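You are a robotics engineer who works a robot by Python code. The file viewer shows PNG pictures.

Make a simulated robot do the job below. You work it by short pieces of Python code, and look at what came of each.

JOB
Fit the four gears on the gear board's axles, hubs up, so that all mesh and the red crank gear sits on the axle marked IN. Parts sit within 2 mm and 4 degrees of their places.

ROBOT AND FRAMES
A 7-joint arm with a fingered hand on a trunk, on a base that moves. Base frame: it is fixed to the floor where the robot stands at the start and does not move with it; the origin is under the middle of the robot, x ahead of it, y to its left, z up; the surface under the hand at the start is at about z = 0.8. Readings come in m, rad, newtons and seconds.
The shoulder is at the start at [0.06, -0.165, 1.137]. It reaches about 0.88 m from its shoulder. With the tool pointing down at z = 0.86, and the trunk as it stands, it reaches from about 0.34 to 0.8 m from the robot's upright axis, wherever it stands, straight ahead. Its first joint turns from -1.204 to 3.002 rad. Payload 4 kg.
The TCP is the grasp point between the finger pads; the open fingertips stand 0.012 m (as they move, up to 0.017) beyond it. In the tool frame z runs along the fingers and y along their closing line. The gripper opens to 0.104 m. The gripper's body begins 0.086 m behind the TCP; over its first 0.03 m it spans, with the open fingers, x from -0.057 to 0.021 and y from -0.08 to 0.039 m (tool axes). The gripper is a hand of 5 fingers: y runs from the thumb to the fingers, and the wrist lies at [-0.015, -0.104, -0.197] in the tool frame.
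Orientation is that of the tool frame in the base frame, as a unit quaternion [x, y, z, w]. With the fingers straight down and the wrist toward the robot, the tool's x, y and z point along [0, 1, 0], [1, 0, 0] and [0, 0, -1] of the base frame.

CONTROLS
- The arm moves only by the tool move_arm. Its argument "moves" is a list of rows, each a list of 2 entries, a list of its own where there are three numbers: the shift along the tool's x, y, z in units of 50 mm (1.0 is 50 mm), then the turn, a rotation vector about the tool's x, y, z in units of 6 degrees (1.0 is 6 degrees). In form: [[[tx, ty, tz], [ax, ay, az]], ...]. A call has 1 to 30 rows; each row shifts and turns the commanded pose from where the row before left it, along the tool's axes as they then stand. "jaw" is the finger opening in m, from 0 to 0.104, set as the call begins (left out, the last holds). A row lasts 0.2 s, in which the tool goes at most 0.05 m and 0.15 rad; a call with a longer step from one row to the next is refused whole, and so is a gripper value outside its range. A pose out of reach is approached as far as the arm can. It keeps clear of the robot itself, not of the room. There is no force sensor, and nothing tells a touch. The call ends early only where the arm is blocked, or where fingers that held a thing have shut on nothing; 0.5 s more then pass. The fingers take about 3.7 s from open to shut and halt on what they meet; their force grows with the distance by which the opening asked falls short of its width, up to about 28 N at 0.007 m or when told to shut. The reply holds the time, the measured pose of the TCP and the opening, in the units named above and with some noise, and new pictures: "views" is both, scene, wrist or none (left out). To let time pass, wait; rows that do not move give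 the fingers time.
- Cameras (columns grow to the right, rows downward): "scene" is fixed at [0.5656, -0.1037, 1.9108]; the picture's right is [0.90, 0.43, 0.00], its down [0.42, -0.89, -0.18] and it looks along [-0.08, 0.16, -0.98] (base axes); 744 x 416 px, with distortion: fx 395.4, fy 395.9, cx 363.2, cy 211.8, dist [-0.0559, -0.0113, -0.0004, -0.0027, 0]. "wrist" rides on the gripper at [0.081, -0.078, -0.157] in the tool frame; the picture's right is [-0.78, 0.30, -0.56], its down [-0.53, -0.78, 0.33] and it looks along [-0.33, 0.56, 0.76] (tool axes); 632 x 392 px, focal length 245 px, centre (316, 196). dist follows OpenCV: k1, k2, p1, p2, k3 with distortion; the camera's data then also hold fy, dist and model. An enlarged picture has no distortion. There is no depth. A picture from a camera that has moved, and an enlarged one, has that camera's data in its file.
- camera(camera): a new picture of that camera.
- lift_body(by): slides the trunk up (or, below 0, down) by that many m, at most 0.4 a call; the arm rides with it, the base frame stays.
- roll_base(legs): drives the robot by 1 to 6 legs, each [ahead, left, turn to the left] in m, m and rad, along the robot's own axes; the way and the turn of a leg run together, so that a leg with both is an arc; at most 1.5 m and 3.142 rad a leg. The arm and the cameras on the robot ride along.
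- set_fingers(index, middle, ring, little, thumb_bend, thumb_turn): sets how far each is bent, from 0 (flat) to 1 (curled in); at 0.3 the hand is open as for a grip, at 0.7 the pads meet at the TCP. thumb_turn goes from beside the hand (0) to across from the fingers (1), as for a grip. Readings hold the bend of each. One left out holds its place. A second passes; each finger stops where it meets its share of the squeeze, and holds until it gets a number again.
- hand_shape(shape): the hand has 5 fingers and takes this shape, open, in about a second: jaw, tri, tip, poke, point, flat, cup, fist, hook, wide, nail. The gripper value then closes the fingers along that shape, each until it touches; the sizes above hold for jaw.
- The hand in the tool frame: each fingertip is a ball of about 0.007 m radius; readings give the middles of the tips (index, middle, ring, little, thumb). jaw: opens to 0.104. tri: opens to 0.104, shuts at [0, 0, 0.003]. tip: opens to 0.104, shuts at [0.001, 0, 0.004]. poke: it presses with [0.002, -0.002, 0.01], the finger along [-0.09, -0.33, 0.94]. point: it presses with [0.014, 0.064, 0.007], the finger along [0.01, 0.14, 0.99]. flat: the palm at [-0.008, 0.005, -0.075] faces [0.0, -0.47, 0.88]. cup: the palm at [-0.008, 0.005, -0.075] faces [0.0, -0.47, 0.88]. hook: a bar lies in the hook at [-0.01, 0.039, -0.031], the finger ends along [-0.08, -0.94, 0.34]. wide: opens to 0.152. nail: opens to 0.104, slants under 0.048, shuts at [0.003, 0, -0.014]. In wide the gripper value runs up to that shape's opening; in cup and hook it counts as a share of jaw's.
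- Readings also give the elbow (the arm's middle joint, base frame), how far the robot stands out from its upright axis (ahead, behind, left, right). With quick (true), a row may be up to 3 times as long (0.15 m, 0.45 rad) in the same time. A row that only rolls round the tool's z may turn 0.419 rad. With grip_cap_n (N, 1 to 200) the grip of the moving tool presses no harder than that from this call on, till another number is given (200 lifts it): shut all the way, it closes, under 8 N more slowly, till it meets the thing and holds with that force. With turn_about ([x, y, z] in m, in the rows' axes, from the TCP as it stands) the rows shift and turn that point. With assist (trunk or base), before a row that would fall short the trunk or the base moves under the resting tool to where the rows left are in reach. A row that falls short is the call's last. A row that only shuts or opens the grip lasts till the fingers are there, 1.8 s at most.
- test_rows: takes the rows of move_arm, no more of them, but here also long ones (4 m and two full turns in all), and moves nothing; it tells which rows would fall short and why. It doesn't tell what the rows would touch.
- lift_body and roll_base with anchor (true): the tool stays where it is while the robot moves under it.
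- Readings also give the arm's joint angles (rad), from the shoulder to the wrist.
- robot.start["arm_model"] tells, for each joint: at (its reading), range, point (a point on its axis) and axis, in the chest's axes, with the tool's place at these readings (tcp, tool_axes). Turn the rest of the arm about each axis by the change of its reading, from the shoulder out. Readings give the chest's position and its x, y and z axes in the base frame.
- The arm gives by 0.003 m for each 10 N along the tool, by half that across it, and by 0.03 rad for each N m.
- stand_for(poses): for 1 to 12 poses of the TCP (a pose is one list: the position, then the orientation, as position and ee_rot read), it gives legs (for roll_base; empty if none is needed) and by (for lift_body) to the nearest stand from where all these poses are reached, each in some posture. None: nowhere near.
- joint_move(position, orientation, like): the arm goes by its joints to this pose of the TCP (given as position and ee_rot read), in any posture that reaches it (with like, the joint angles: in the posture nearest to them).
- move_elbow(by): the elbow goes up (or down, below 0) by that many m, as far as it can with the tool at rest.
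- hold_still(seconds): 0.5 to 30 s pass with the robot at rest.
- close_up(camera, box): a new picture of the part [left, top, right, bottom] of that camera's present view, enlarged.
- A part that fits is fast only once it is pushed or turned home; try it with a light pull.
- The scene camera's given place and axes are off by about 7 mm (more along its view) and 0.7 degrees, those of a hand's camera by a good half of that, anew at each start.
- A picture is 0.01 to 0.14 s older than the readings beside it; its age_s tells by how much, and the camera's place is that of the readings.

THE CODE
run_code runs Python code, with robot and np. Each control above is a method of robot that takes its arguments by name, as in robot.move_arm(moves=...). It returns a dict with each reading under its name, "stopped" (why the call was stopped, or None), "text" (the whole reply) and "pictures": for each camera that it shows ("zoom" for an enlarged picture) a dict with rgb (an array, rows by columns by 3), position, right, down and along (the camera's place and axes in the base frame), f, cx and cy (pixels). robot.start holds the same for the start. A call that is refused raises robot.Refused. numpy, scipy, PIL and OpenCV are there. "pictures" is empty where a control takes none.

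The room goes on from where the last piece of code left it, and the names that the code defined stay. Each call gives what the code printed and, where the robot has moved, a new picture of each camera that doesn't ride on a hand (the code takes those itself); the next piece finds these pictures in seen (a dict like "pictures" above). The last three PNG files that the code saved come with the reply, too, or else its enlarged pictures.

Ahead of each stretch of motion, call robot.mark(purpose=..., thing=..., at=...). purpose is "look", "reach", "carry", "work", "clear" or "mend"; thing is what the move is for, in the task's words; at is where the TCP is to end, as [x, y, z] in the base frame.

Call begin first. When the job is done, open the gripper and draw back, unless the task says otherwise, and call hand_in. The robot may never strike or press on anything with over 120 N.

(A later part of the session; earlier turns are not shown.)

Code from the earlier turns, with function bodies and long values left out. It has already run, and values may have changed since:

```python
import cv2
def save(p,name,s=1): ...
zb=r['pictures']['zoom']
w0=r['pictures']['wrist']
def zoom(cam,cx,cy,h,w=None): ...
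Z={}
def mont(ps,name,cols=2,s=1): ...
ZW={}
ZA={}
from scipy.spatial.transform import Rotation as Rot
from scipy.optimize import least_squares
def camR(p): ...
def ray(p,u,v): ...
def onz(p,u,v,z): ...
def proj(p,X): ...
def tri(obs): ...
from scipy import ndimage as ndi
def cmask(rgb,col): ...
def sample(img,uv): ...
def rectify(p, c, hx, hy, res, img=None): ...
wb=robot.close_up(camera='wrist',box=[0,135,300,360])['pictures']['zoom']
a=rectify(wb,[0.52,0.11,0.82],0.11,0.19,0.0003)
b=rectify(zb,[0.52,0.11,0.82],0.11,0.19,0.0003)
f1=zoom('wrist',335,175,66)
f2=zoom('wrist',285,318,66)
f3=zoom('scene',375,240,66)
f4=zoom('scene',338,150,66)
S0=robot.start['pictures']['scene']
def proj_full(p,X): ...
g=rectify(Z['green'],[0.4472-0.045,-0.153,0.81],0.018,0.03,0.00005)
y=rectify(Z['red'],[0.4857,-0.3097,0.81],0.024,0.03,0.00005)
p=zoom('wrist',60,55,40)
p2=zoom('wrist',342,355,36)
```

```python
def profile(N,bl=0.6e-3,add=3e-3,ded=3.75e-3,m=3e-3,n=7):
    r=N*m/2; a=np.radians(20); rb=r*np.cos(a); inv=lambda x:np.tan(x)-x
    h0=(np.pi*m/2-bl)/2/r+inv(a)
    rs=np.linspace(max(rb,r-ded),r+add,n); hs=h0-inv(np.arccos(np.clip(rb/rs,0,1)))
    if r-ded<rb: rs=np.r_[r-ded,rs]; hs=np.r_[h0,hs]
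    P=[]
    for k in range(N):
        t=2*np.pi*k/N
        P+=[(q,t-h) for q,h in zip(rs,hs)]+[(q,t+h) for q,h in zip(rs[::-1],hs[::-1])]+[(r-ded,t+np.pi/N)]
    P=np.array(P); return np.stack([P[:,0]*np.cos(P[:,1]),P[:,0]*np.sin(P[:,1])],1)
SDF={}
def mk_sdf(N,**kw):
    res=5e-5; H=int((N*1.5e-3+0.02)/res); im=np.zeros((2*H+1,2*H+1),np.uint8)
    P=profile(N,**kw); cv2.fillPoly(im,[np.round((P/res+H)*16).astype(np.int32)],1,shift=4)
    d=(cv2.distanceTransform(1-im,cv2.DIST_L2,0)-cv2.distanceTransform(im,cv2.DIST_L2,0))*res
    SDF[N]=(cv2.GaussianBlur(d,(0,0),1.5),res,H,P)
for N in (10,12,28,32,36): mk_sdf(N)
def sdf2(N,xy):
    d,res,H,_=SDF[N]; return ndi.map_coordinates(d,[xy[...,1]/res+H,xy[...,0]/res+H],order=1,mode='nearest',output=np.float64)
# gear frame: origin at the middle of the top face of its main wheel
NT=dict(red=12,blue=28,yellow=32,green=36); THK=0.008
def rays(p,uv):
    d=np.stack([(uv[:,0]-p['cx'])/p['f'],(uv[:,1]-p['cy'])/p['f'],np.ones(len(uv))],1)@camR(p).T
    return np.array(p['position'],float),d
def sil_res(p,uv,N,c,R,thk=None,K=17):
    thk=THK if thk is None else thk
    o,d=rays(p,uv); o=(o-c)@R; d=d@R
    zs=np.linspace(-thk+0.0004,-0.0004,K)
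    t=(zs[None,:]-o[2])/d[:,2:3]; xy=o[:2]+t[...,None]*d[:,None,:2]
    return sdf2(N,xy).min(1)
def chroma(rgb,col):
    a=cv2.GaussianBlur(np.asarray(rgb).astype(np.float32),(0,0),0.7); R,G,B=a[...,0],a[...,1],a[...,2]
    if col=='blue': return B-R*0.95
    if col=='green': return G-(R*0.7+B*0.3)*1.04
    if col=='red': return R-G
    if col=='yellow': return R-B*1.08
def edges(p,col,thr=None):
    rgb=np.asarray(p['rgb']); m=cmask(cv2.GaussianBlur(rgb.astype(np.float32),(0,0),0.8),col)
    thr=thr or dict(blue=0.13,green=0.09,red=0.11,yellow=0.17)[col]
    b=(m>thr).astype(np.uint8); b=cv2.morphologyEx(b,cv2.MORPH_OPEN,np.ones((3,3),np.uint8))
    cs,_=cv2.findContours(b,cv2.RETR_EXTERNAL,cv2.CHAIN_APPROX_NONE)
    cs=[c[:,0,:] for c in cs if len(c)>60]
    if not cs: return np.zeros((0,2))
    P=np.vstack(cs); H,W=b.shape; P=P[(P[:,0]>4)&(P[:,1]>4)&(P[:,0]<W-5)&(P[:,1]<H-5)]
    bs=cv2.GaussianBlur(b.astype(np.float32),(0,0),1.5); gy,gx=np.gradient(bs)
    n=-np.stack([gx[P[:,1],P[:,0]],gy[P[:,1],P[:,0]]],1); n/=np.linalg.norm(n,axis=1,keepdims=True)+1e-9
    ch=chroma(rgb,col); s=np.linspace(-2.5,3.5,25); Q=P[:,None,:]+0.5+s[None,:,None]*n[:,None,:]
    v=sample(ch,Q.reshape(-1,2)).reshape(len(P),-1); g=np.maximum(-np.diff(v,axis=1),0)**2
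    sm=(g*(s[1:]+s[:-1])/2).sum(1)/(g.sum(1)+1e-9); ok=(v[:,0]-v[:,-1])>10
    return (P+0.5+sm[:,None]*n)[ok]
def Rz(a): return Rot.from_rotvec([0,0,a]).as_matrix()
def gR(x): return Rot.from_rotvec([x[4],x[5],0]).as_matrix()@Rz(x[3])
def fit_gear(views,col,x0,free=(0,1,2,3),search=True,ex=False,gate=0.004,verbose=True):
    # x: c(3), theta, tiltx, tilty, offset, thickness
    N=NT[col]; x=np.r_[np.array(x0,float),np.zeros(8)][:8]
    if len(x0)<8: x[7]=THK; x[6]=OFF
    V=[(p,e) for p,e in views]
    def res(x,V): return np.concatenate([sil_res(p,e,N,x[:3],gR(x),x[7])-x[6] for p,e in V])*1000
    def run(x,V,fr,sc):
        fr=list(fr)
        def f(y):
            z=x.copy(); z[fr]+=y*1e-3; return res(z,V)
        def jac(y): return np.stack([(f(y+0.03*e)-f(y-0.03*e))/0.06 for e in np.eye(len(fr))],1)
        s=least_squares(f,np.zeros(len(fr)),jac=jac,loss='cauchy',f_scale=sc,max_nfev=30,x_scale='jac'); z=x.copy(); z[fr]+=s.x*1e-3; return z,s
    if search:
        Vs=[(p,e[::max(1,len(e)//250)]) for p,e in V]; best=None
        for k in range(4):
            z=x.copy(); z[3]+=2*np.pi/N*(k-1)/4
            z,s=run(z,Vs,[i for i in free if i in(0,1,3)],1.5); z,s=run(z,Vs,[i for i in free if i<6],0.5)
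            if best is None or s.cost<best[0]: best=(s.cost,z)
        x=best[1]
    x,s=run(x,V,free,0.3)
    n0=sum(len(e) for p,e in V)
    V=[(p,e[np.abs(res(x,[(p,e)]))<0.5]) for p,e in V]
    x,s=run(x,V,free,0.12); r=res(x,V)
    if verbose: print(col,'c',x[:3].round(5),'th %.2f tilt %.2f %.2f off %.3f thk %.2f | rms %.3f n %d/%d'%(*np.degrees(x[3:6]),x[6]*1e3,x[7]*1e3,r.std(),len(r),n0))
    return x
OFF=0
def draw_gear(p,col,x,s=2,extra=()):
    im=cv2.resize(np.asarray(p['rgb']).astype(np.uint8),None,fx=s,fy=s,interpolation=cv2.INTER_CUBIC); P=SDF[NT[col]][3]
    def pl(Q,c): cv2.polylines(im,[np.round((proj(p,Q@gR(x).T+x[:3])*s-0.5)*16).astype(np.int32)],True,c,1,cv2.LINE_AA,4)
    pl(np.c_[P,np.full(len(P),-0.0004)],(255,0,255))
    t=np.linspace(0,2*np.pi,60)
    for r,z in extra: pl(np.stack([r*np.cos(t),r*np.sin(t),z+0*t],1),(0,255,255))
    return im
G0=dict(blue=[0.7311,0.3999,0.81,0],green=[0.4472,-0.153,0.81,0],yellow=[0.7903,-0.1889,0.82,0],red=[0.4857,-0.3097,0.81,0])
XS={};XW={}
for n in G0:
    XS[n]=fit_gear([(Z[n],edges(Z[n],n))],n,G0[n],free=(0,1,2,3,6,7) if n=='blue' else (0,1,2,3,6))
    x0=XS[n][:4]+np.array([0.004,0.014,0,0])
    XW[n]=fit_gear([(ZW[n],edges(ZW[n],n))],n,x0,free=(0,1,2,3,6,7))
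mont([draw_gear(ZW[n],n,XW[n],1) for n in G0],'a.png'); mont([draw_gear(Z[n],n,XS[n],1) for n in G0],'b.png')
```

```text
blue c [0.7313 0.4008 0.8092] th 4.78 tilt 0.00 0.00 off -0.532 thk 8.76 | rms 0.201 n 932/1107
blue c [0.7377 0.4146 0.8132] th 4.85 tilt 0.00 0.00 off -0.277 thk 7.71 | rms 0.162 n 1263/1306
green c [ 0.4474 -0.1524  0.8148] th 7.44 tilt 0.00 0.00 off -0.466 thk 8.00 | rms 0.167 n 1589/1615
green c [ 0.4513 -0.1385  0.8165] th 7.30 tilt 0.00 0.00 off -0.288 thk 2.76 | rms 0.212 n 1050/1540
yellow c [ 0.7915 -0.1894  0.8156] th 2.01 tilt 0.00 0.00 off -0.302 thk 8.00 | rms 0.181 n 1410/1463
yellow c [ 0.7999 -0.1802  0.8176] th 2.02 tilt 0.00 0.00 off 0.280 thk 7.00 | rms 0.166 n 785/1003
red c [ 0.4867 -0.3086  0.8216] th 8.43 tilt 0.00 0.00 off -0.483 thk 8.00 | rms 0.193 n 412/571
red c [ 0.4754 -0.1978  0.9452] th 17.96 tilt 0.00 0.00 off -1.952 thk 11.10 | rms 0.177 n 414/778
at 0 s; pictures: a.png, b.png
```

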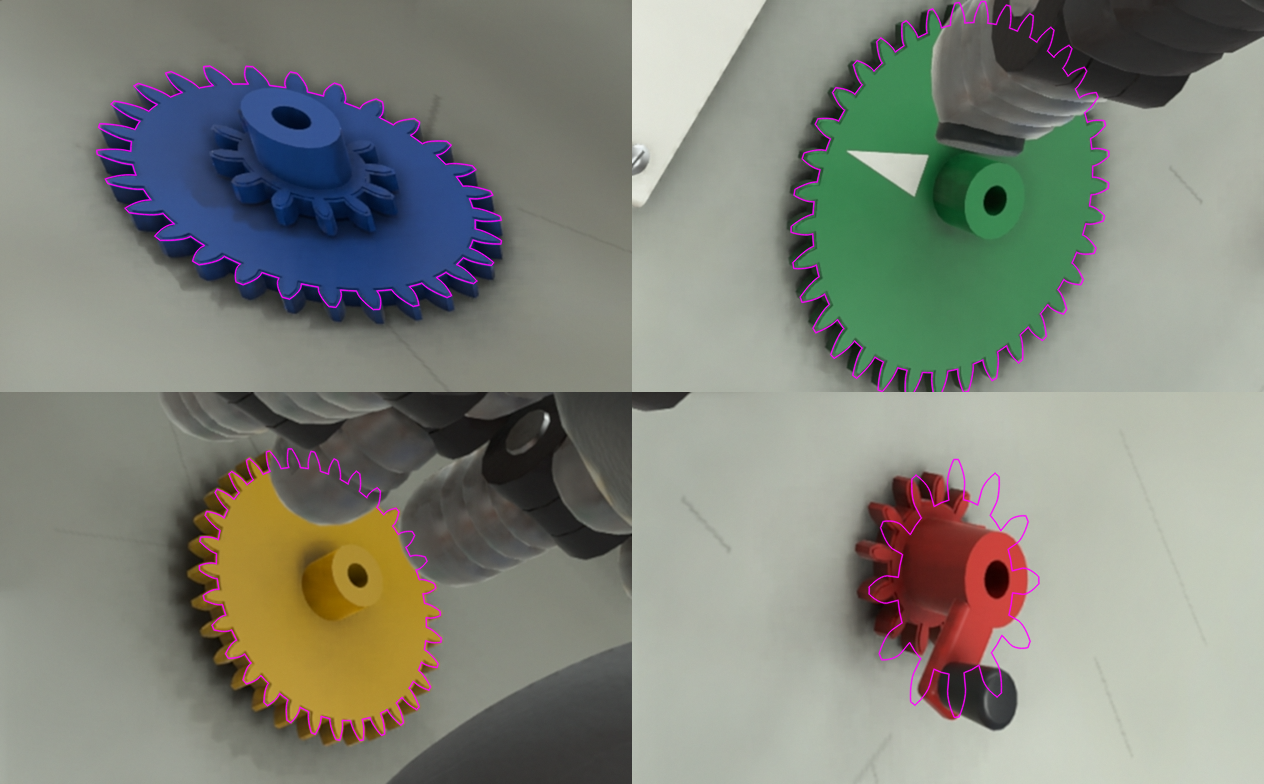

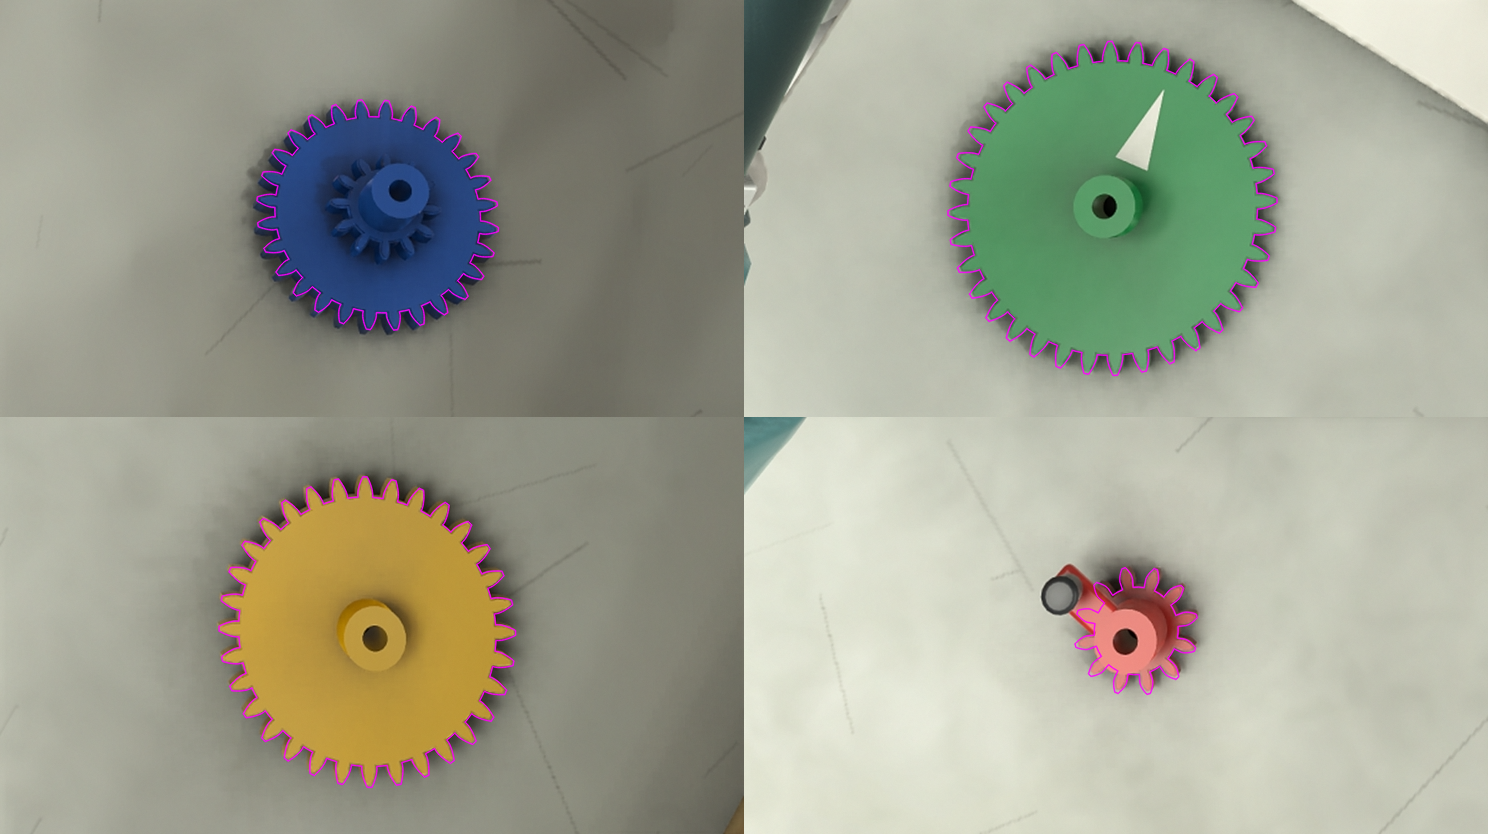

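```python
RT0=Rot.from_quat(robot.start['ee_rot']).as_matrix()
RCT=np.stack([[-0.78,0.30,-0.56],[-0.53,-0.78,0.33],[-0.33,0.56,0.76]],1); print(RT0.T@camR(w0), RT0.T@(w0['position']-robot.start['position']))
CAL=dict(scene=np.zeros(6),wrist=np.zeros(6))
STOPS=[]
def new_stop(r,name):
    w=robot.camera(camera='wrist')['pictures']['wrist']; w['cam']='wrist'; w['stop']=len(STOPS)
    STOPS.append(dict(name=name,pos=np.array(r['position']),R=Rot.from_quat(r['ee_rot']).as_matrix(),w=w,d=np.zeros(6),r={k:v for k,v in r.items() if k!='pictures'}))
    return w
def cor(p,cal=None,d=None):
    cal=CAL[p['cam']] if cal is None else cal
    if 'R0' not in p: p['R0']=camR(p)
    R=p['R0']; o=p['position']+R@cal[:3]; R=R@Rot.from_rotvec(cal[3:]).as_matrix()
    if p['cam']=='wrist':
        s=STOPS[p['stop']]; d=s['d'] if d is None else d; D=Rot.from_rotvec(d[3:]).as_matrix()
        o=s['pos']+D@(o-s['pos'])+d[:3]; R=D@R
    q=dict(p); q.update(position=o,right=R[:,0],down=R[:,1],along=R[:,2],Rc=R,raw=p); return q
def camR(p):
    if 'Rc' in p: return p['Rc']
    M=np.stack([p['right'],p['down'],p['along']],1).astype(float)
    u,s,vt=np.linalg.svd(M); return u@vt
S0['cam']='scene'
new_stop(robot.start,'start')
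def grab(cam,X,rad,maxz=6.5):
    full=cor(S0 if cam=='scene' else STOPS[-1]['w']); H,W=full['rgb'].shape[:2]
    t=np.linspace(0,2*np.pi,16); P=np.array(X)+rad*np.stack([np.cos(t),np.sin(t),0*t],1)
    if ((P-full['position'])@full['along']).min()<0.02: return None
    uv=proj_full(full,P); c=proj_full(full,X)[0]
    if not(2<c[0]<W-2 and 2<c[1]<H-2): return None
    lo,hi=uv.min(0),uv.max(0); c=(lo+hi)/2; h=max(hi[1]-lo[1],(hi[0]-lo[0])*H/W,H/maxz); h=min(h,H); w=h*W/H
    c=np.clip(c,[w/2,h/2],[W-w/2,H-h/2])
    p=zoom(cam,c[0],c[1],h); p['cam']=cam; p['stop']=len(STOPS)-1; return p
for d_,c_ in((Z,'scene'),(ZW,'wrist'),(ZA,'wrist')):
    for p in d_.values(): p['cam']=c_; p['stop']=0
def r2w(u,v): return [0.52+0.11-v*0.0003,0.11+0.19-u*0.0003]
PL=dict(board=0.82,table=0.806,wash=0.821,top=0.853,screw=0.821)
LM={}
for n,(u,v,hx,hy) in dict(IN=(275,490,.010,.012),OUT=(870,620,.011,.021),GEAR=(262,78,.006,.016),TRAIN=(375,90,.006,.016),N22=(488,103,.006,.015)).items():
    LM[n]=dict(xy=np.array(r2w(u,v)),pl='board',kind='patch',h=(hx,hy))
for n,(u,v) in dict(a1=(290,370),a2=(481,311),a3=(675,417),a4=(899,364)).items():
    LM[n]=dict(xy=np.array(r2w(u,v)),pl='wash',kind='wash')
sp=onz(w0,271.5,246.3,0.806); LM['spot']=dict(xy=sp[:2],pl='table',kind='patch',h=(.014,.016))
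def LX(n): return np.r_[LM[n]['xy'],PL[LM[n]['pl']]]
CAL['scene'][:3]=camR(S0).T@np.array([0.0045,0.0145,0])
PIC={}
for n in LM:
    for cam in('scene','wrist'): PIC[(0,cam,n)]=grab(cam,LX(n),0.025)
mont([rectify(cor(PIC[(0,cam,n)]),LX(n),0.015,0.022,0.00015) for cam in('scene','wrist') for n in LM],'a.png',5)
# wide views of the table for scratches
tb=robot.close_up(camera='scene',box=[260,60,600,416])['pictures']['zoom']; tb['cam']='scene'
tiles=[]
M=None
for x in np.arange(0.90,0.35,-0.13):
    row=[]
    for y in np.arange(0.50,-0.45,-0.13):
        p=grab('scene',[x,y,0.806],0.10)
        row.append(rectify(cor(p),[x,y,0.806],0.065,0.065,0.0006) if p is not None else np.zeros((217,217,3),np.uint8))
    tiles.append(np.hstack(row))
save({'rgb':np.vstack(tiles)},'b.png')
```

```text
[[-0.7759 -0.535  -0.3343]
 [ 0.2975 -0.7775  0.554 ]
 [-0.5563  0.3304  0.7624]] [ 0.0792 -0.0777 -0.1562]
at 0 s; pictures: a.png, b.png
```

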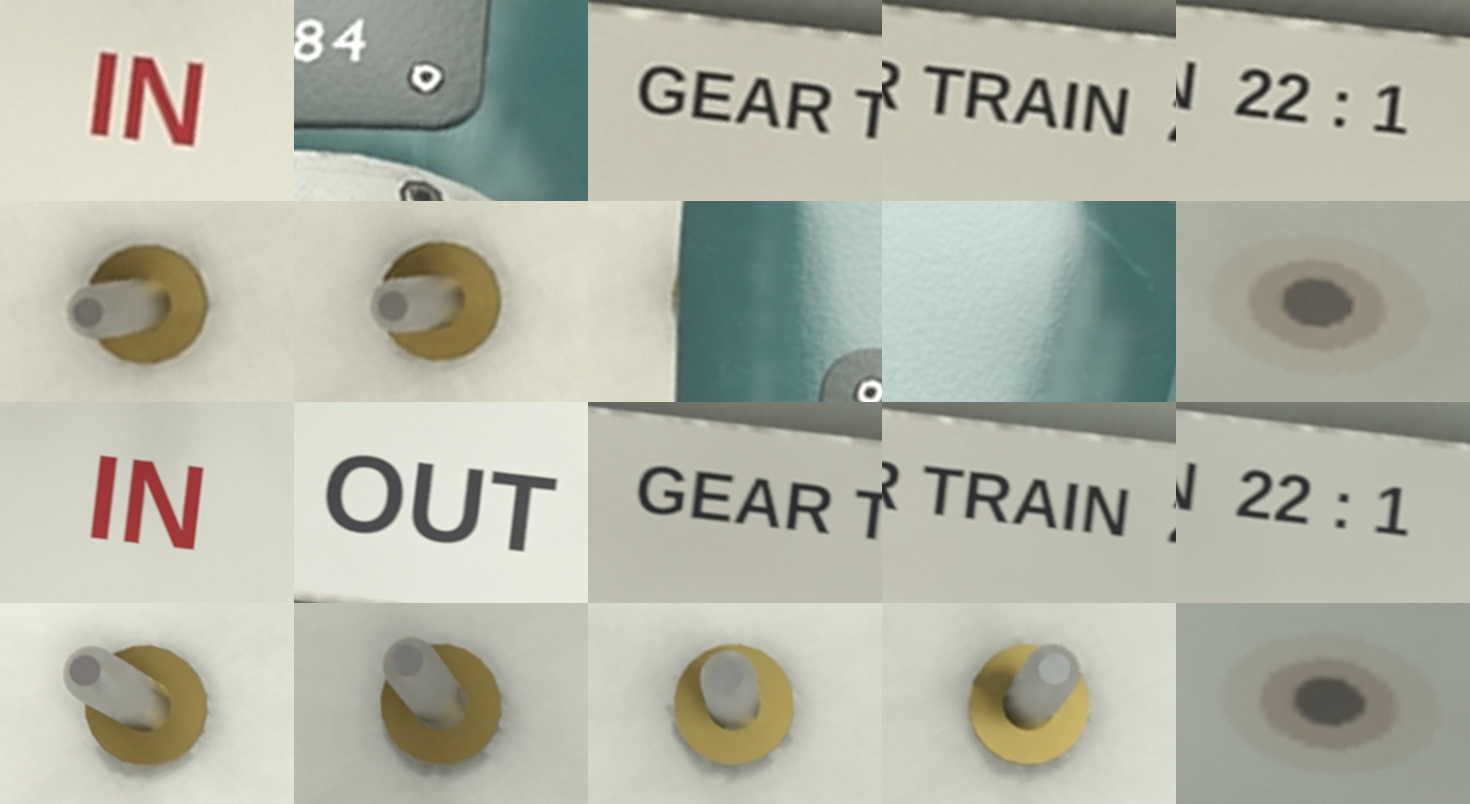

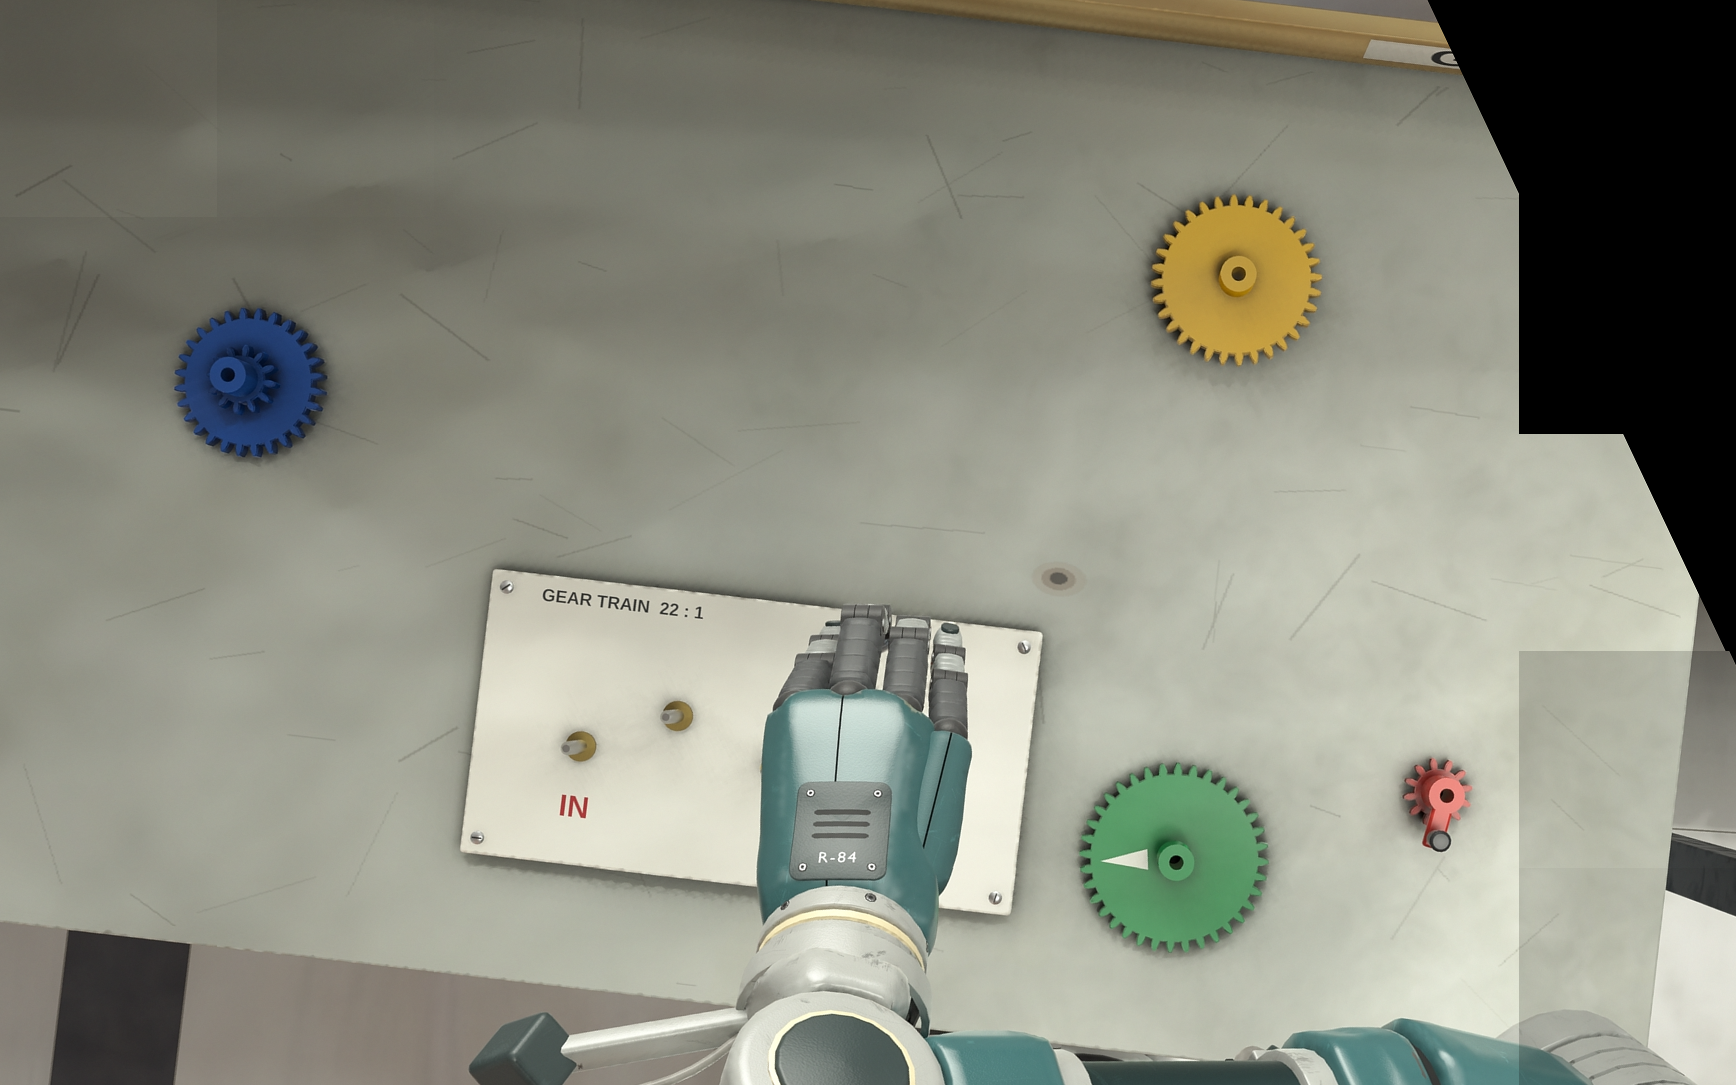

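```python
for i,(u,v,hu,hv) in enumerate([(960,180,45,48),(1220,606,25,50),(1325,597,42,50),(428,745,36,25),(445,328,52,42),(75,310,32,65),(50,183,42,26),(853,187,27,12),(540,528,35,16),(237,655,34,12),(1325,811,24,14),(1445,412,42,13),(1420,108,32,26),(1310,491,43,10),(513,479,26,10),(1155,200,25,22)][:15]):
    LM['s%d'%i]=dict(xy=np.array([0.965-v*0.13/217,0.565-u*0.13/217]),pl='table',kind='patch',h=(hv*0.0006,hu*0.0006),res=0.0003,sig=2.5)
def hp(im,res):
    g=np.log(np.asarray(im).astype(np.float32)[...,1]+25); return cv2.GaussianBlur(g,(0,0),1.2)-cv2.GaussianBlur(g,(0,0),0.0015/res)
def mk_template(n,p):
    L=LM[n]; res=L.get('res',0.00015); L['k']=(int(L['h'][0]/res),int(L['h'][1]/res)); L['tp']=p
    if 'tuv' not in L: L['tuv']=proj(cor(p),LX(n))[0]
    c=onz(cor(p),*L['tuv'],LX(n)[2]); m=20
    L['T']=hp(rectify(cor(p),c,(L['k'][0]+m)*res,(L['k'][1]+m)*res,res),res)[m:-m,m:-m]
def m_patch(n,p,sr=0.006):
    L=LM[n]; res=L.get('res',0.00015); m=int(sr/res); q=cor(p)
    I=hp(rectify(q,LX(n),(L['k'][0]+m)*res,(L['k'][1]+m)*res,res),res)
    C=cv2.matchTemplate(I,L['T'],cv2.TM_CCOEFF_NORMED); i,j=np.unravel_index(C.argmax(),C.shape)
    if C[i,j]<(0.7 if n[0]=='s' else 0.88) or min(i,j)==0 or i==C.shape[0]-1 or j==C.shape[1]-1: return None
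    di=(C[i-1,j]-C[i+1,j])/(2*(C[i-1,j]-2*C[i,j]+C[i+1,j])); dj=(C[i,j-1]-C[i,j+1])/(2*(C[i,j-1]-2*C[i,j]+C[i,j+1]))
    return proj(q,LX(n)-np.array([(i+di-m)*res,(j+dj-m)*res,0]))[0]
def m_circle(q,img,c,r,R=np.eye(3),sr=0.005,minfrac=0.5,ming=8,tol=0.12):
    # img is high inside the circle
    t=np.linspace(0,2*np.pi,120,endpoint=False); U=np.stack([np.cos(t),np.sin(t),0*t],1)@R.T; c=np.array(c,float)
    if sr>0:
        g=np.arange(-sr,sr+1e-9,0.0004); O=np.array([(a,b,0) for a in g for b in g])@R.T; Us=U[::4]
        f=lambda rr: sample(img,proj(q,(c+O[:,None,:]+rr*Us[None]).reshape(-1,3))).reshape(len(O),-1)
        c=c+O[np.argmax(np.tanh((f(r-0.0006)-f(r+0.0006))/(3*ming)).sum(1))]
    for it in range(3):
        s=np.linspace(-0.001,0.001,41); v=sample(img,proj(q,(c+(r+s)[None,:,None]*U[:,None,:]).reshape(-1,3))).reshape(120,-1)
        g=np.maximum(-np.diff(v,axis=1),0)**3; rr=r+(g*(s[1:]+s[:-1])/2).sum(1)/(g.sum(1)+1e-9); ok=(v[:,5]-v[:,-6])>ming
        if ok.mean()<minfrac: return None
        A=np.stack([np.cos(t),np.sin(t),1+0*t],1)
        sol=least_squares(lambda y:(A@y-rr*1e3)[ok],[0,0,r*1e3],loss='cauchy',f_scale=0.05); c=c+R@np.r_[sol.x[:2],0]*1e-3
    fr=(np.abs(sol.fun)<tol).sum()/120
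    if fr<minfrac: return None
    return proj(q,c)[0],sol.x[2]*1e-3,fr,c
def m_wash(n,p,sr=0.005):
    a=np.asarray(p['rgb']).astype(np.float32); o=m_circle(cor(p),-a[...,2],LX(n),0.009,sr=sr,ming=25,tol=0.15)
    if o is None or abs(o[1]-0.009)>0.0005: return None
    return o[0]
OBS={}
def measure(keys=None,sr=0.006):
    for k in (keys or list(PIC)):
        p=PIC[k]; n=k[2]
        if p is None or n not in LM: continue
        uv=m_patch(n,p,sr) if LM[n]['kind']=='patch' else m_wash(n,p,sr)
        if uv is not None: OBS[k]=(p,uv,LM[n].get('sig',1.0))
        else: OBS.pop(k,None)
for n in LM:
    if n[0]=='s' and n!='spot':
        for cam in('scene','wrist'): PIC[(0,cam,n)]=grab(cam,LX(n),max(LM[n]['h'])*1.3+0.008)
        mk_template(n,PIC[(0,'scene',n)])
    elif LM[n]['kind']=='patch': mk_template(n,PIC[(0,'wrist',n)])
measure(sr=0.009)
print([k for k in OBS if k[1]=='wrist']); print([k[2] for k in OBS if k[1]=='scene'])
FP={}
def gray(p): return np.asarray(p['rgb']).astype(np.float32).max(2)
for n,a,b,z in [('blue',(400,190.5),(291,118),.843),('green',(1104.5-744,206.5),(995-632,200),.833),('red',(381,641-417),(364.5,579-392),.843),('yellow',(1119-744,638-417),(989.5-632,575-392),.843)]:
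    for cam,p,uv in(('scene',Z[n],a),('wrist',ZW[n],b)):
        o=m_circle(cor(p),-gray(p),onz(cor(p),*uv,z),0.0043,sr=0.001); print(n,cam,o); OBS[(0,cam,'hub_'+n)]=(p,o[0],1.0)
    FP['hub_'+n]=o[3]
for n,a,b in [('t1',(783/2,281/2),(286,166)),('t2',(746/2,569/2),(316,171)),('t4',None,(970.5-632,579.5-392))]:
    for cam,p,uv in(('scene',Z['ax'],a),('wrist',ZA['a'+n[1]],b)):
        if uv is None: continue
        o=m_circle(cor(p),gray(p)*(1 if n=='t4' else -1),onz(cor(p),*uv,.85),0.0021,sr=0.0004,ming=5); print(n,cam,o)
        if o: OBS[(0,cam,n)]=(p,o[0],1.0)
hpic=grab('scene',[0.50,-0.012,1.24],0.04); save(hpic,'a.png',2)
```

```text
[(0, 'wrist', 'IN'), (0, 'wrist', 'OUT'), (0, 'wrist', 'GEAR'), (0, 'wrist', 'TRAIN'), (0, 'wrist', 'N22'), (0, 'wrist', 'a1'), (0, 'wrist', 'a2'), (0, 'wrist', 'a3'), (0, 'wrist', 'a4'), (0, 'wrist', 'spot'), (0, 'wrist', 's0'), (0, 'wrist', 's4'), (0, 'wrist', 's7'), (0, 'wrist', 's8'), (0, 'wrist', 's10'), (0, 'wrist', 's14')]
['IN', 'GEAR', 'TRAIN', 'N22', 'a1', 'a2', 'spot', 's0', 's1', 's2', 's3', 's4', 's5', 's6', 's7', 's8', 's9', 's10', 's11', 's12', 's13', 's14']
blue scene (array([400.3572, 190.7986]), np.float64(0.004133278555074252), np.float64(1.0), array([0.7348, 0.4114, 0.843 ]))
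blue wrist (array([291.5087, 117.91  ]), np.float64(0.0040796385158717524), np.float64(1.0), array([0.7353, 0.4119, 0.843 ]))
green scene (array([360.2809, 206.5678]), np.float64(0.004183237394566167), np.float64(1.0), array([ 0.4513, -0.1383,  0.833 ]))
green wrist (array([363.1867, 200.6445]), np.float64(0.004138603502493781), np.float64(1.0), array([ 0.4514, -0.1434,  0.833 ]))
red scene (array([381.2929, 224.7897]), np.float64(0.004138339142026201), np.float64(1.0), array([ 0.491 , -0.2947,  0.843 ]))
red wrist (array([364.9532, 187.4923]), np.float64(0.004096225886695677), np.float64(1.0), array([ 0.4895, -0.2955,  0.843 ]))
yellow scene (array([375.0743, 221.6265]), np.float64(0.0041524082519979934), np.float64(0.9833333333333333), array([ 0.7936, -0.1739,  0.843 ]))
yellow wrist (array([357.7617, 183.3711]), np.float64(0.004072825803362793), np.float64(1.0), array([ 0.7932, -0.1752,  0.843 ]))
t1 scene (array([391.7647, 140.5355]), np.float64(0.0022547245142465785), np.float64(0.8583333333333333), array([0.5189, 0.2136, 0.85  ]))
t1 wrist (array([286.3738, 166.2753]), np.float64(0.002213076083811236), np.float64(0.7), array([0.519 , 0.2137, 0.85  ]))
t2 scene (array([373.2011, 284.5797]), np.float64(0.0022073430877563387), np.float64(0.7666666666666667), array([0.5369, 0.1562, 0.85  ]))
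t2 wrist (array([316.0843, 170.9337]), np.float64(0.0022074699869355173), np.float64(0.725), array([0.5369, 0.1561, 0.85  ]))
t4 wrist (array([339.0773, 187.6004]), np.float64(0.002193176963081239), np.float64(1.0), array([0.5209, 0.0302, 0.85  ]))
at 0 s; pictures: a.png
```

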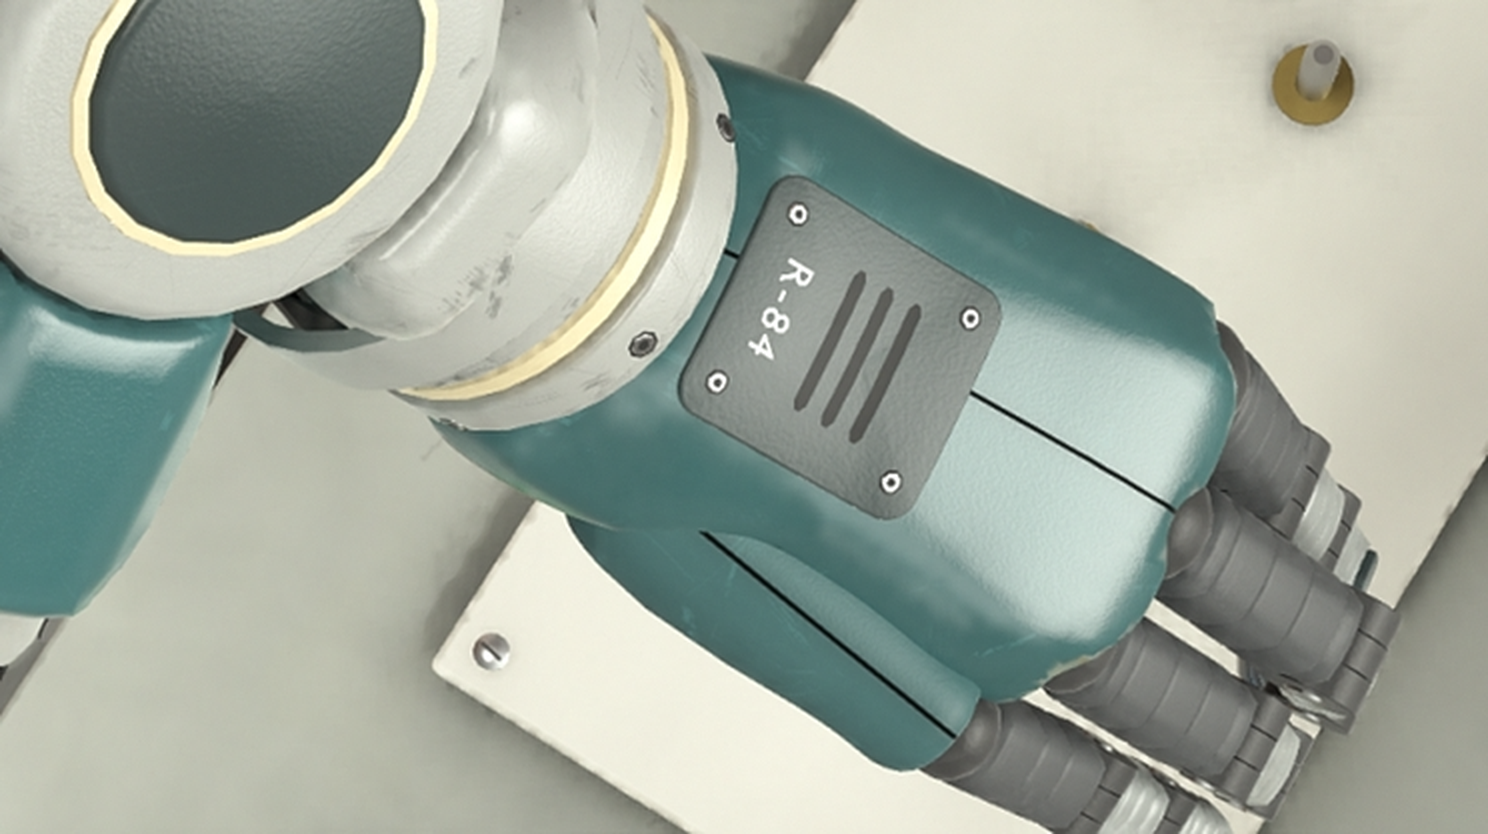

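```python
HP={}
PCT=np.array([0.081,-0.078,-0.157]); RCT=RT0.T@camR(w0)
def tool_raw(s):
    w=STOPS[s]['w']; R=camR(w)@RCT.T; return w['position']-R@PCT,R
def tool(s,d=None):
    st=STOPS[s]; d=st['d'] if d is None else d; o,R=tool_raw(s); D=Rot.from_rotvec(d[3:]).as_matrix()
    return st['pos']+D@(o-st['pos'])+d[:3],D@R
for i,(u,v,z) in enumerate([(797.7,214.5,1.27),(970.3,318.3,1.245),(891,482.3,1.245),(716.8,382,1.27)]):
    OBS[(0,'scene','h%d'%i)]=(hpic,np.array([u/2,v/2]),1.5); o,R=tool(0); HP['h%d'%i]=(onz(cor(hpic),u/2,v/2,z)-o)@R
HP0={k:v.copy() for k,v in HP.items()}
SIGD=np.array([.0005]*3+[.002]*3)
def BA(verbose=True,show=1.0):
    keys=[('cal','scene'),('cal','wrist')]+[('st',i) for i in range(len(STOPS))]+[('lm',n) for n in LM]+[('pl',n) for n in('board','table','wash','top')]+[('fp',n) for n in FP]+[('hp',n) for n in HP]
    get=lambda k:np.atleast_1d({'cal':lambda:CAL[k[1]],'st':lambda:STOPS[k[1]]['d'],'lm':lambda:LM[k[1]]['xy'],'pl':lambda:PL[k[1]],'fp':lambda:FP[k[1]],'hp':lambda:HP[k[1]]}[k[0]]())
    idx={};n=0
    for k in keys: idx[k]=np.arange(n,n+len(get(k))); n+=len(get(k))
    x=np.concatenate([get(k) for k in keys]).astype(float)
    blocks=[]
    for k,(p,uv,sg) in OBS.items():
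        s,cam,nm=k[:3]; deps=[('cal',cam),('st',s)]
        if nm in LM: deps+=[('lm',nm),('pl',LM[nm]['pl'])]; X=lambda v,s=s:np.r_[v[2],v[3]]
        elif nm in FP: deps+=[('fp',nm)]; X=lambda v,s=s:v[2]
        elif nm in HP:
            deps+=[('hp',nm)]
            def X(v,s=s):
                o,R=tool(s,v[1]); return o+R@v[2]
        else: deps+=[('lm','a'+nm[1]),('pl','top')]; X=lambda v,s=s:np.r_[v[2],v[3]]
        v=[x[idx[d]] for d in deps]; q=cor(p,v[0],v[1]); dep=(X(v)-q['position'])@q['along']; mm=dep/p['f']*1000
        sig=sg*np.hypot(0.12,0.04/mm)
        blocks.append((k,deps,lambda v,p=p,uv=uv,X=X,sig=sig:(proj(cor(p,v[0],v[1]),X(v))[0]-uv)/sig,sig*mm))
    blocks.append((None,[('cal','scene')],lambda v:v[0]/np.array([.005,.005,.008,.008,.008,.008]),0))
    blocks.append((None,[('cal','wrist')],lambda v:v[0]/np.array([.0028,.0028,.004,.0045,.0045,.0045]),0))
    for i in range(len(STOPS)): blocks.append((None,[('st',i)],lambda v:v[0]/SIGD,0))
    for nm in HP: blocks.append((None,[('hp',nm)],lambda v,nm=nm:(v[0]-HP0[nm])/0.05,0))
    for i,dd in enumerate([.060,.066,.069]): blocks.append((None,[('lm','a%d'%(i+1)),('lm','a%d'%(i+2))],lambda v,dd=dd:np.array([(np.linalg.norm(v[0]-v[1])-dd)/0.001]),0))
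    for it in range(6):
        H=np.eye(n)*1.0; g=np.zeros(n); rs=[]
        for k,deps,f,sc in blocks:
            v=[x[idx[d]].copy() for d in deps]; r=f(v); J=[]
            for a in range(len(v)):
                for b in range(len(v[a])):
                    v[a][b]+=1e-6; J.append((f(v)-r)/1e-6); v[a][b]-=1e-6
            J=np.array(J).T; I=np.concatenate([idx[d] for d in deps]); w=1.0
            if k is not None:
                w=1/(1+(r@r)/[1e6,400,25,9,9,9][it]); rs.append((k,np.linalg.norm(r)*sc,np.linalg.norm(r)))
            H[np.ix_(I,I)]+=w*J.T@J; g[I]+=w*J.T@r
        x-=np.linalg.solve(H,g)
    sd=np.sqrt(np.diag(np.linalg.inv(H)))
    for k in keys:
        v=x[idx[k]].copy()
        if k[0]=='cal': CAL[k[1]]=v
        elif k[0]=='st': STOPS[k[1]]['d']=v
        elif k[0]=='lm': LM[k[1]]['xy']=v
        elif k[0]=='pl': PL[k[1]]=float(v[0])
        elif k[0]=='fp': FP[k[1]]=v
        else: HP[k[1]]=v
    if verbose:
        print('n',len(rs),'median mm %.3f, sig %.2f'%(np.median([r[1] for r in rs]),np.median([r[2] for r in rs])),'bad',[(r[0],round(float(r[1]),2)) for r in rs if r[2]>4])
        for c in CAL: print(c,(CAL[c]*1e3).round(2),'sd',(sd[idx[('cal',c)]]*1e3).round(2))
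        for i in range(max(0,len(STOPS)-4),len(STOPS)): print('stop',i,STOPS[i]['name'],(STOPS[i]['d']*1e3).round(2))
        print({k:(round(PL[k],4),round(float(sd[idx[('pl',k)]][0]),4)) for k in('board','table','wash','top')})
        A=np.array([LM['a%d'%i]['xy'] for i in(1,2,3,4)]); print(A.round(5).tolist(),np.linalg.norm(np.diff(A,axis=0),axis=1)*1e3); print(FP)
def retemplate():
    for n in LM:
        if LM[n]['kind']=='patch': mk_template(n,LM[n]['tp'])
BA(False); retemplate(); measure(sr=0.004); BA()
AM=robot.start['arm_model']
def fk(q):
    R=np.eye(3); t=np.zeros(3); pts=[]
    for i in range(7):
        a=np.array(AM['axis'][i]); p=np.array(AM['point'][i]); pts.append(R@p+t)
        Ri=Rot.from_rotvec(a/np.linalg.norm(a)*(q[i]-AM['at'][i])).as_matrix(); t=R@(p-Ri@p)+t; R=R@Ri
    return R@np.array(AM['tcp'])+t,R@np.array(AM['tool_axes']).T,np.array(pts)
print(fk(AM['at']))
print(onz(cor(zb),310,0,PL['table']),onz(cor(zb),75,417,PL['table']))
```

```text
n 55 median mm 0.014, sig 0.24 bad []
scene [ 2.45 -9.55  0.22 -2.29  6.86  0.84] sd [2.79 2.94 5.17 1.13 1.51 4.1 ]
wrist [ 2.18  1.29  3.47  0.59 -0.25  0.52] sd [2.59 2.48 3.34 2.71 2.25 3.24]
stop 0 start [ 0.02 -0.1  -0.02  0.35 -0.07  0.09]
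{'board': (0.8184, 0.0051), 'table': (0.8065, 0.0052), 'wash': (0.8191, 0.0051), 'top': (0.85, 0.0049)}
[[0.52047, 0.20999], [0.53836, 0.15253], [0.50655, 0.09447], [0.52238, 0.02717]] [60.1865 66.2057 69.1303]
{'hub_blue': array([0.7378, 0.4095, 0.8405]), 'hub_green': array([ 0.4531, -0.1418,  0.8404]), 'hub_red': array([ 0.4915, -0.2993,  0.8401]), 'hub_yellow': array([ 0.7958, -0.179 ,  0.8401])}
(array([ 0.5156,  0.0085, -0.0082]), array([[-0.0001,  1.    ,  0.0046],
       [ 1.    ,  0.0001, -0.0026],
       [-0.0026,  0.0046, -1.    ]]), array([[ 0.0568, -0.0931,  0.0002],
       [ 0.0568, -0.1631,  0.0003],
       [ 0.1478, -0.2072,  0.0136],
       [ 0.3668, -0.2936,  0.0538],
       [ 0.3936, -0.2042,  0.1003],
       [ 0.4102, -0.006 ,  0.1886],
       [ 0.4435, -0.0061,  0.1448]]))
Traceback (most recent call last):
  File "code11", line 76, in <module>
    print(onz(cor(zb),310,0,PL['table']),onz(cor(zb),75,417,PL['table']))
              ~~~^^^^
  File "code9", line 11, in cor
    cal=CAL[p['cam']] if cal is None else cal
            ~^^^^^^^
KeyError: 'cam'
at 0 s; pictures: none, as the robot has not moved
```

```python
zb['cam']='scene'
print(onz(cor(zb),310,0,PL['table']),onz(cor(zb),75,417,PL['table']))
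for p in(f1,f2): p['cam']='wrist'; p['stop']=0
f3['cam']='scene'; f3['stop']=0
def draw_tips(p,s=2,cal=None,im=None):
    q=cor(p,cal); o,R=tool(p['stop'])
    if im is None: im=cv2.resize(np.asarray(p['rgb']).astype(np.uint8),None,fx=s,fy=s,interpolation=cv2.INTER_CUBIC)
    for ft in STOPS[p['stop']]['r']['fingertips']:
        c=o+R@np.array(ft); d=c-q['position']; d/=np.linalg.norm(d); a=np.cross(d,[1,0,0]); a/=np.linalg.norm(a); b=np.cross(d,a)
        t=np.linspace(0,2*np.pi,50); P=c+0.007*(np.outer(np.cos(t),a)+np.outer(np.sin(t),b))
        cv2.polylines(im,[np.round(proj(q,P)*s*16).astype(np.int32)],True,(255,0,255),1,cv2.LINE_AA,4)
    return im
mont([draw_tips(f1,1),draw_tips(f2,1),draw_tips(f1,1,np.zeros(6)),draw_tips(f2,1,np.zeros(6))],'a.png')
save({'rgb':draw_tips(f3)},'b.png')
RD=np.array([[0,1,0],[1,0,0],[0,0,-1.]])
def Ry(deg): return Rz(np.radians(deg))@RD
RNG=np.array(AM['range'])
def ik(P,R,chest,q0=None):
    q0=np.array(AM['at'] if q0 is None else q0); mid=RNG.mean(1); hw=(RNG[:,1]-RNG[:,0])/2
    def f(q):
        p,Rq,_=fk(q); return np.r_[(p+chest-P)*1000,Rot.from_matrix(Rq@R.T).as_rotvec()*300,((q-mid)/hw)**3*1.0]
    s=least_squares(f,q0,bounds=(RNG[:,0],RNG[:,1])); return s.x,np.linalg.norm(s.fun[:6])
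for nm,P,ys,ch in [('green',[.453,-.142,.835],(0,30,45,60),[0,0,1.137]),('a4',[.522,.027,.88],(0,30,45,60,75),[0,0,1.137]),('red',[.4915,-.299,.835],(45,60,75),[0,0,1.137]),('a1',[.52,.21,.88],(45,60,75,90),[0,0,1.137]),
   ('blue',[.738,.41,.835],(20,35,50),[.08,.2,1.137]),('a2',[.538,.153,.88],(20,35,50),[.08,.2,1.137]),('yellow',[.796,-.179,.835],(-20,0,15),[.08,.2,1.137]),('a3',[.507,.094,.88],(0,20,35,50),[.08,.2,1.137]),('red',[.4915,-.299,.835],(45,60,75),[.08,.2,1.137])]:
    for y in ys:
        q,e=ik(np.array(P),Ry(y),np.array(ch)); print(nm,y,q.round(2),round(e,2),(fk(q)[2][3]+ch).round(2))
```

```text
[0.3815 0.2795 0.8065] [ 0.3572 -0.1971  0.8065]
green 0 [ 1.23  1.07 -1.58  2.29 -2.53  1.28 -1.76] 0.01 [ 0.23 -0.45  1.08]
green 30 [ 1.24  1.18 -1.56  2.21 -2.26  0.87 -2.44] 0.0 [ 0.2  -0.47  1.09]
green 45 [ 1.4   1.19 -1.73  2.13 -1.97  0.71 -2.86] 0.01 [ 0.2  -0.47  1.11]
green 60 [ 2.06  0.95 -2.57  2.1  -1.77  0.29 -3.  ] 20.99 [ 0.25 -0.43  1.22]
a4 0 [ 1.67  0.45 -1.87  1.94 -2.25  1.3  -1.47] 0.0 [ 0.37 -0.29  1.16]
a4 30 [ 1.55  0.61 -1.74  1.94 -2.19  1.01 -2.12] 0.0 [ 0.35 -0.34  1.13]
a4 45 [ 1.6   0.64 -1.79  1.89 -1.99  0.82 -2.49] 0.0 [ 0.34 -0.35  1.14]
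a4 60 [ 1.56  0.65 -1.74  1.81 -1.72  0.76 -2.97] 0.01 [ 0.34 -0.35  1.13]
a4 75 [ 1.96  0.48 -2.29  1.88 -1.57  0.33 -3.  ] 46.43 [ 0.35 -0.31  1.24]
red 45 [ 2.08  1.24 -2.57  1.97 -1.84  0.41 -3.  ] 59.67 [ 0.17 -0.48  1.18]
red 60 [ 2.02  1.18 -2.57  2.   -2.    0.35 -3.  ] 106.31 [ 0.19 -0.47  1.18]
red 75 [ 1.95  1.12 -2.57  2.01 -2.18  0.27 -3.  ] 150.4 [ 0.21 -0.46  1.18]
a1 45 [ 1.6   0.11 -1.79  1.56 -2.03  0.88 -2.26] 0.0 [ 0.4  -0.18  1.15]
a1 60 [ 1.6   0.14 -1.79  1.51 -1.8   0.75 -2.68] 0.0 [ 0.4  -0.19  1.14]
a1 75 [ 1.67  0.13 -1.88  1.5  -1.57  0.63 -3.  ] 20.22 [ 0.4  -0.19  1.16]
a1 90 [ 1.82  0.09 -2.09  1.62 -1.57  0.4  -3.  ] 72.66 [ 0.39 -0.17  1.21]
blue 20 [ 1.46 -0.13 -1.77  0.9  -2.05  0.9  -2.22] 0.0 [0.47 0.1  1.1 ]
blue 35 [ 1.45 -0.09 -1.74  0.89 -1.87  0.78 -2.61] 0.01 [0.47 0.09 1.1 ]
blue 50 [ 1.49 -0.07 -1.82  0.87 -1.57  0.68 -3.  ] 8.96 [0.47 0.08 1.11]
a2 20 [ 1.46  0.86 -1.66  2.25 -2.34  1.19 -1.94] 0.0 [ 0.37 -0.21  1.11]
a2 35 [ 1.46  0.92 -1.65  2.21 -2.2   1.   -2.29] 0.0 [ 0.36 -0.22  1.11]
a2 50 [ 1.55  0.94 -1.75  2.14 -1.97  0.81 -2.67] 0.0 [ 0.35 -0.23  1.13]
yellow -20 [ 1.44  0.81 -1.69  1.   -1.96  0.82 -2.39] 0.0 [ 0.38 -0.2   1.1 ]
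yellow 0 [ 1.45  0.83 -1.73  0.92 -1.57  0.69 -3.  ] 1.15 [ 0.38 -0.2   1.11]
yellow 15 [ 1.58  0.89 -1.96  1.13 -1.57  0.55 -3.  ] 50.82 [ 0.36 -0.22  1.13]
a3 0 [ 1.47  0.98 -1.71  2.4  -2.42  1.41 -1.61] 0.01 [ 0.34 -0.23  1.12]
a3 20 [ 1.32  1.1  -1.53  2.38 -2.34  1.17 -2.08] 0.01 [ 0.3  -0.26  1.1 ]
a3 35 [ 1.36  1.15 -1.57  2.32 -2.16  0.97 -2.43] 0.0 [ 0.29 -0.27  1.11]
a3 50 [ 1.46  1.17 -1.66  2.25 -1.9   0.82 -2.84] 0.0 [ 0.29 -0.27  1.12]
red 45 [-0.72  2.22 -0.53  1.44 -2.55 -0.86 -2.23] 0.0 [ 0.28 -0.24  1.28]
red 60 [-0.83  2.24 -0.46  1.32 -2.64 -1.04 -2.33] 0.0 [ 0.3  -0.24  1.26]
red 75 [-0.94  2.26 -0.39  1.2  -2.73 -1.21 -2.45] 0.01 [ 0.32 -0.23  1.25]
at 0 s; pictures: a.png, b.png
```

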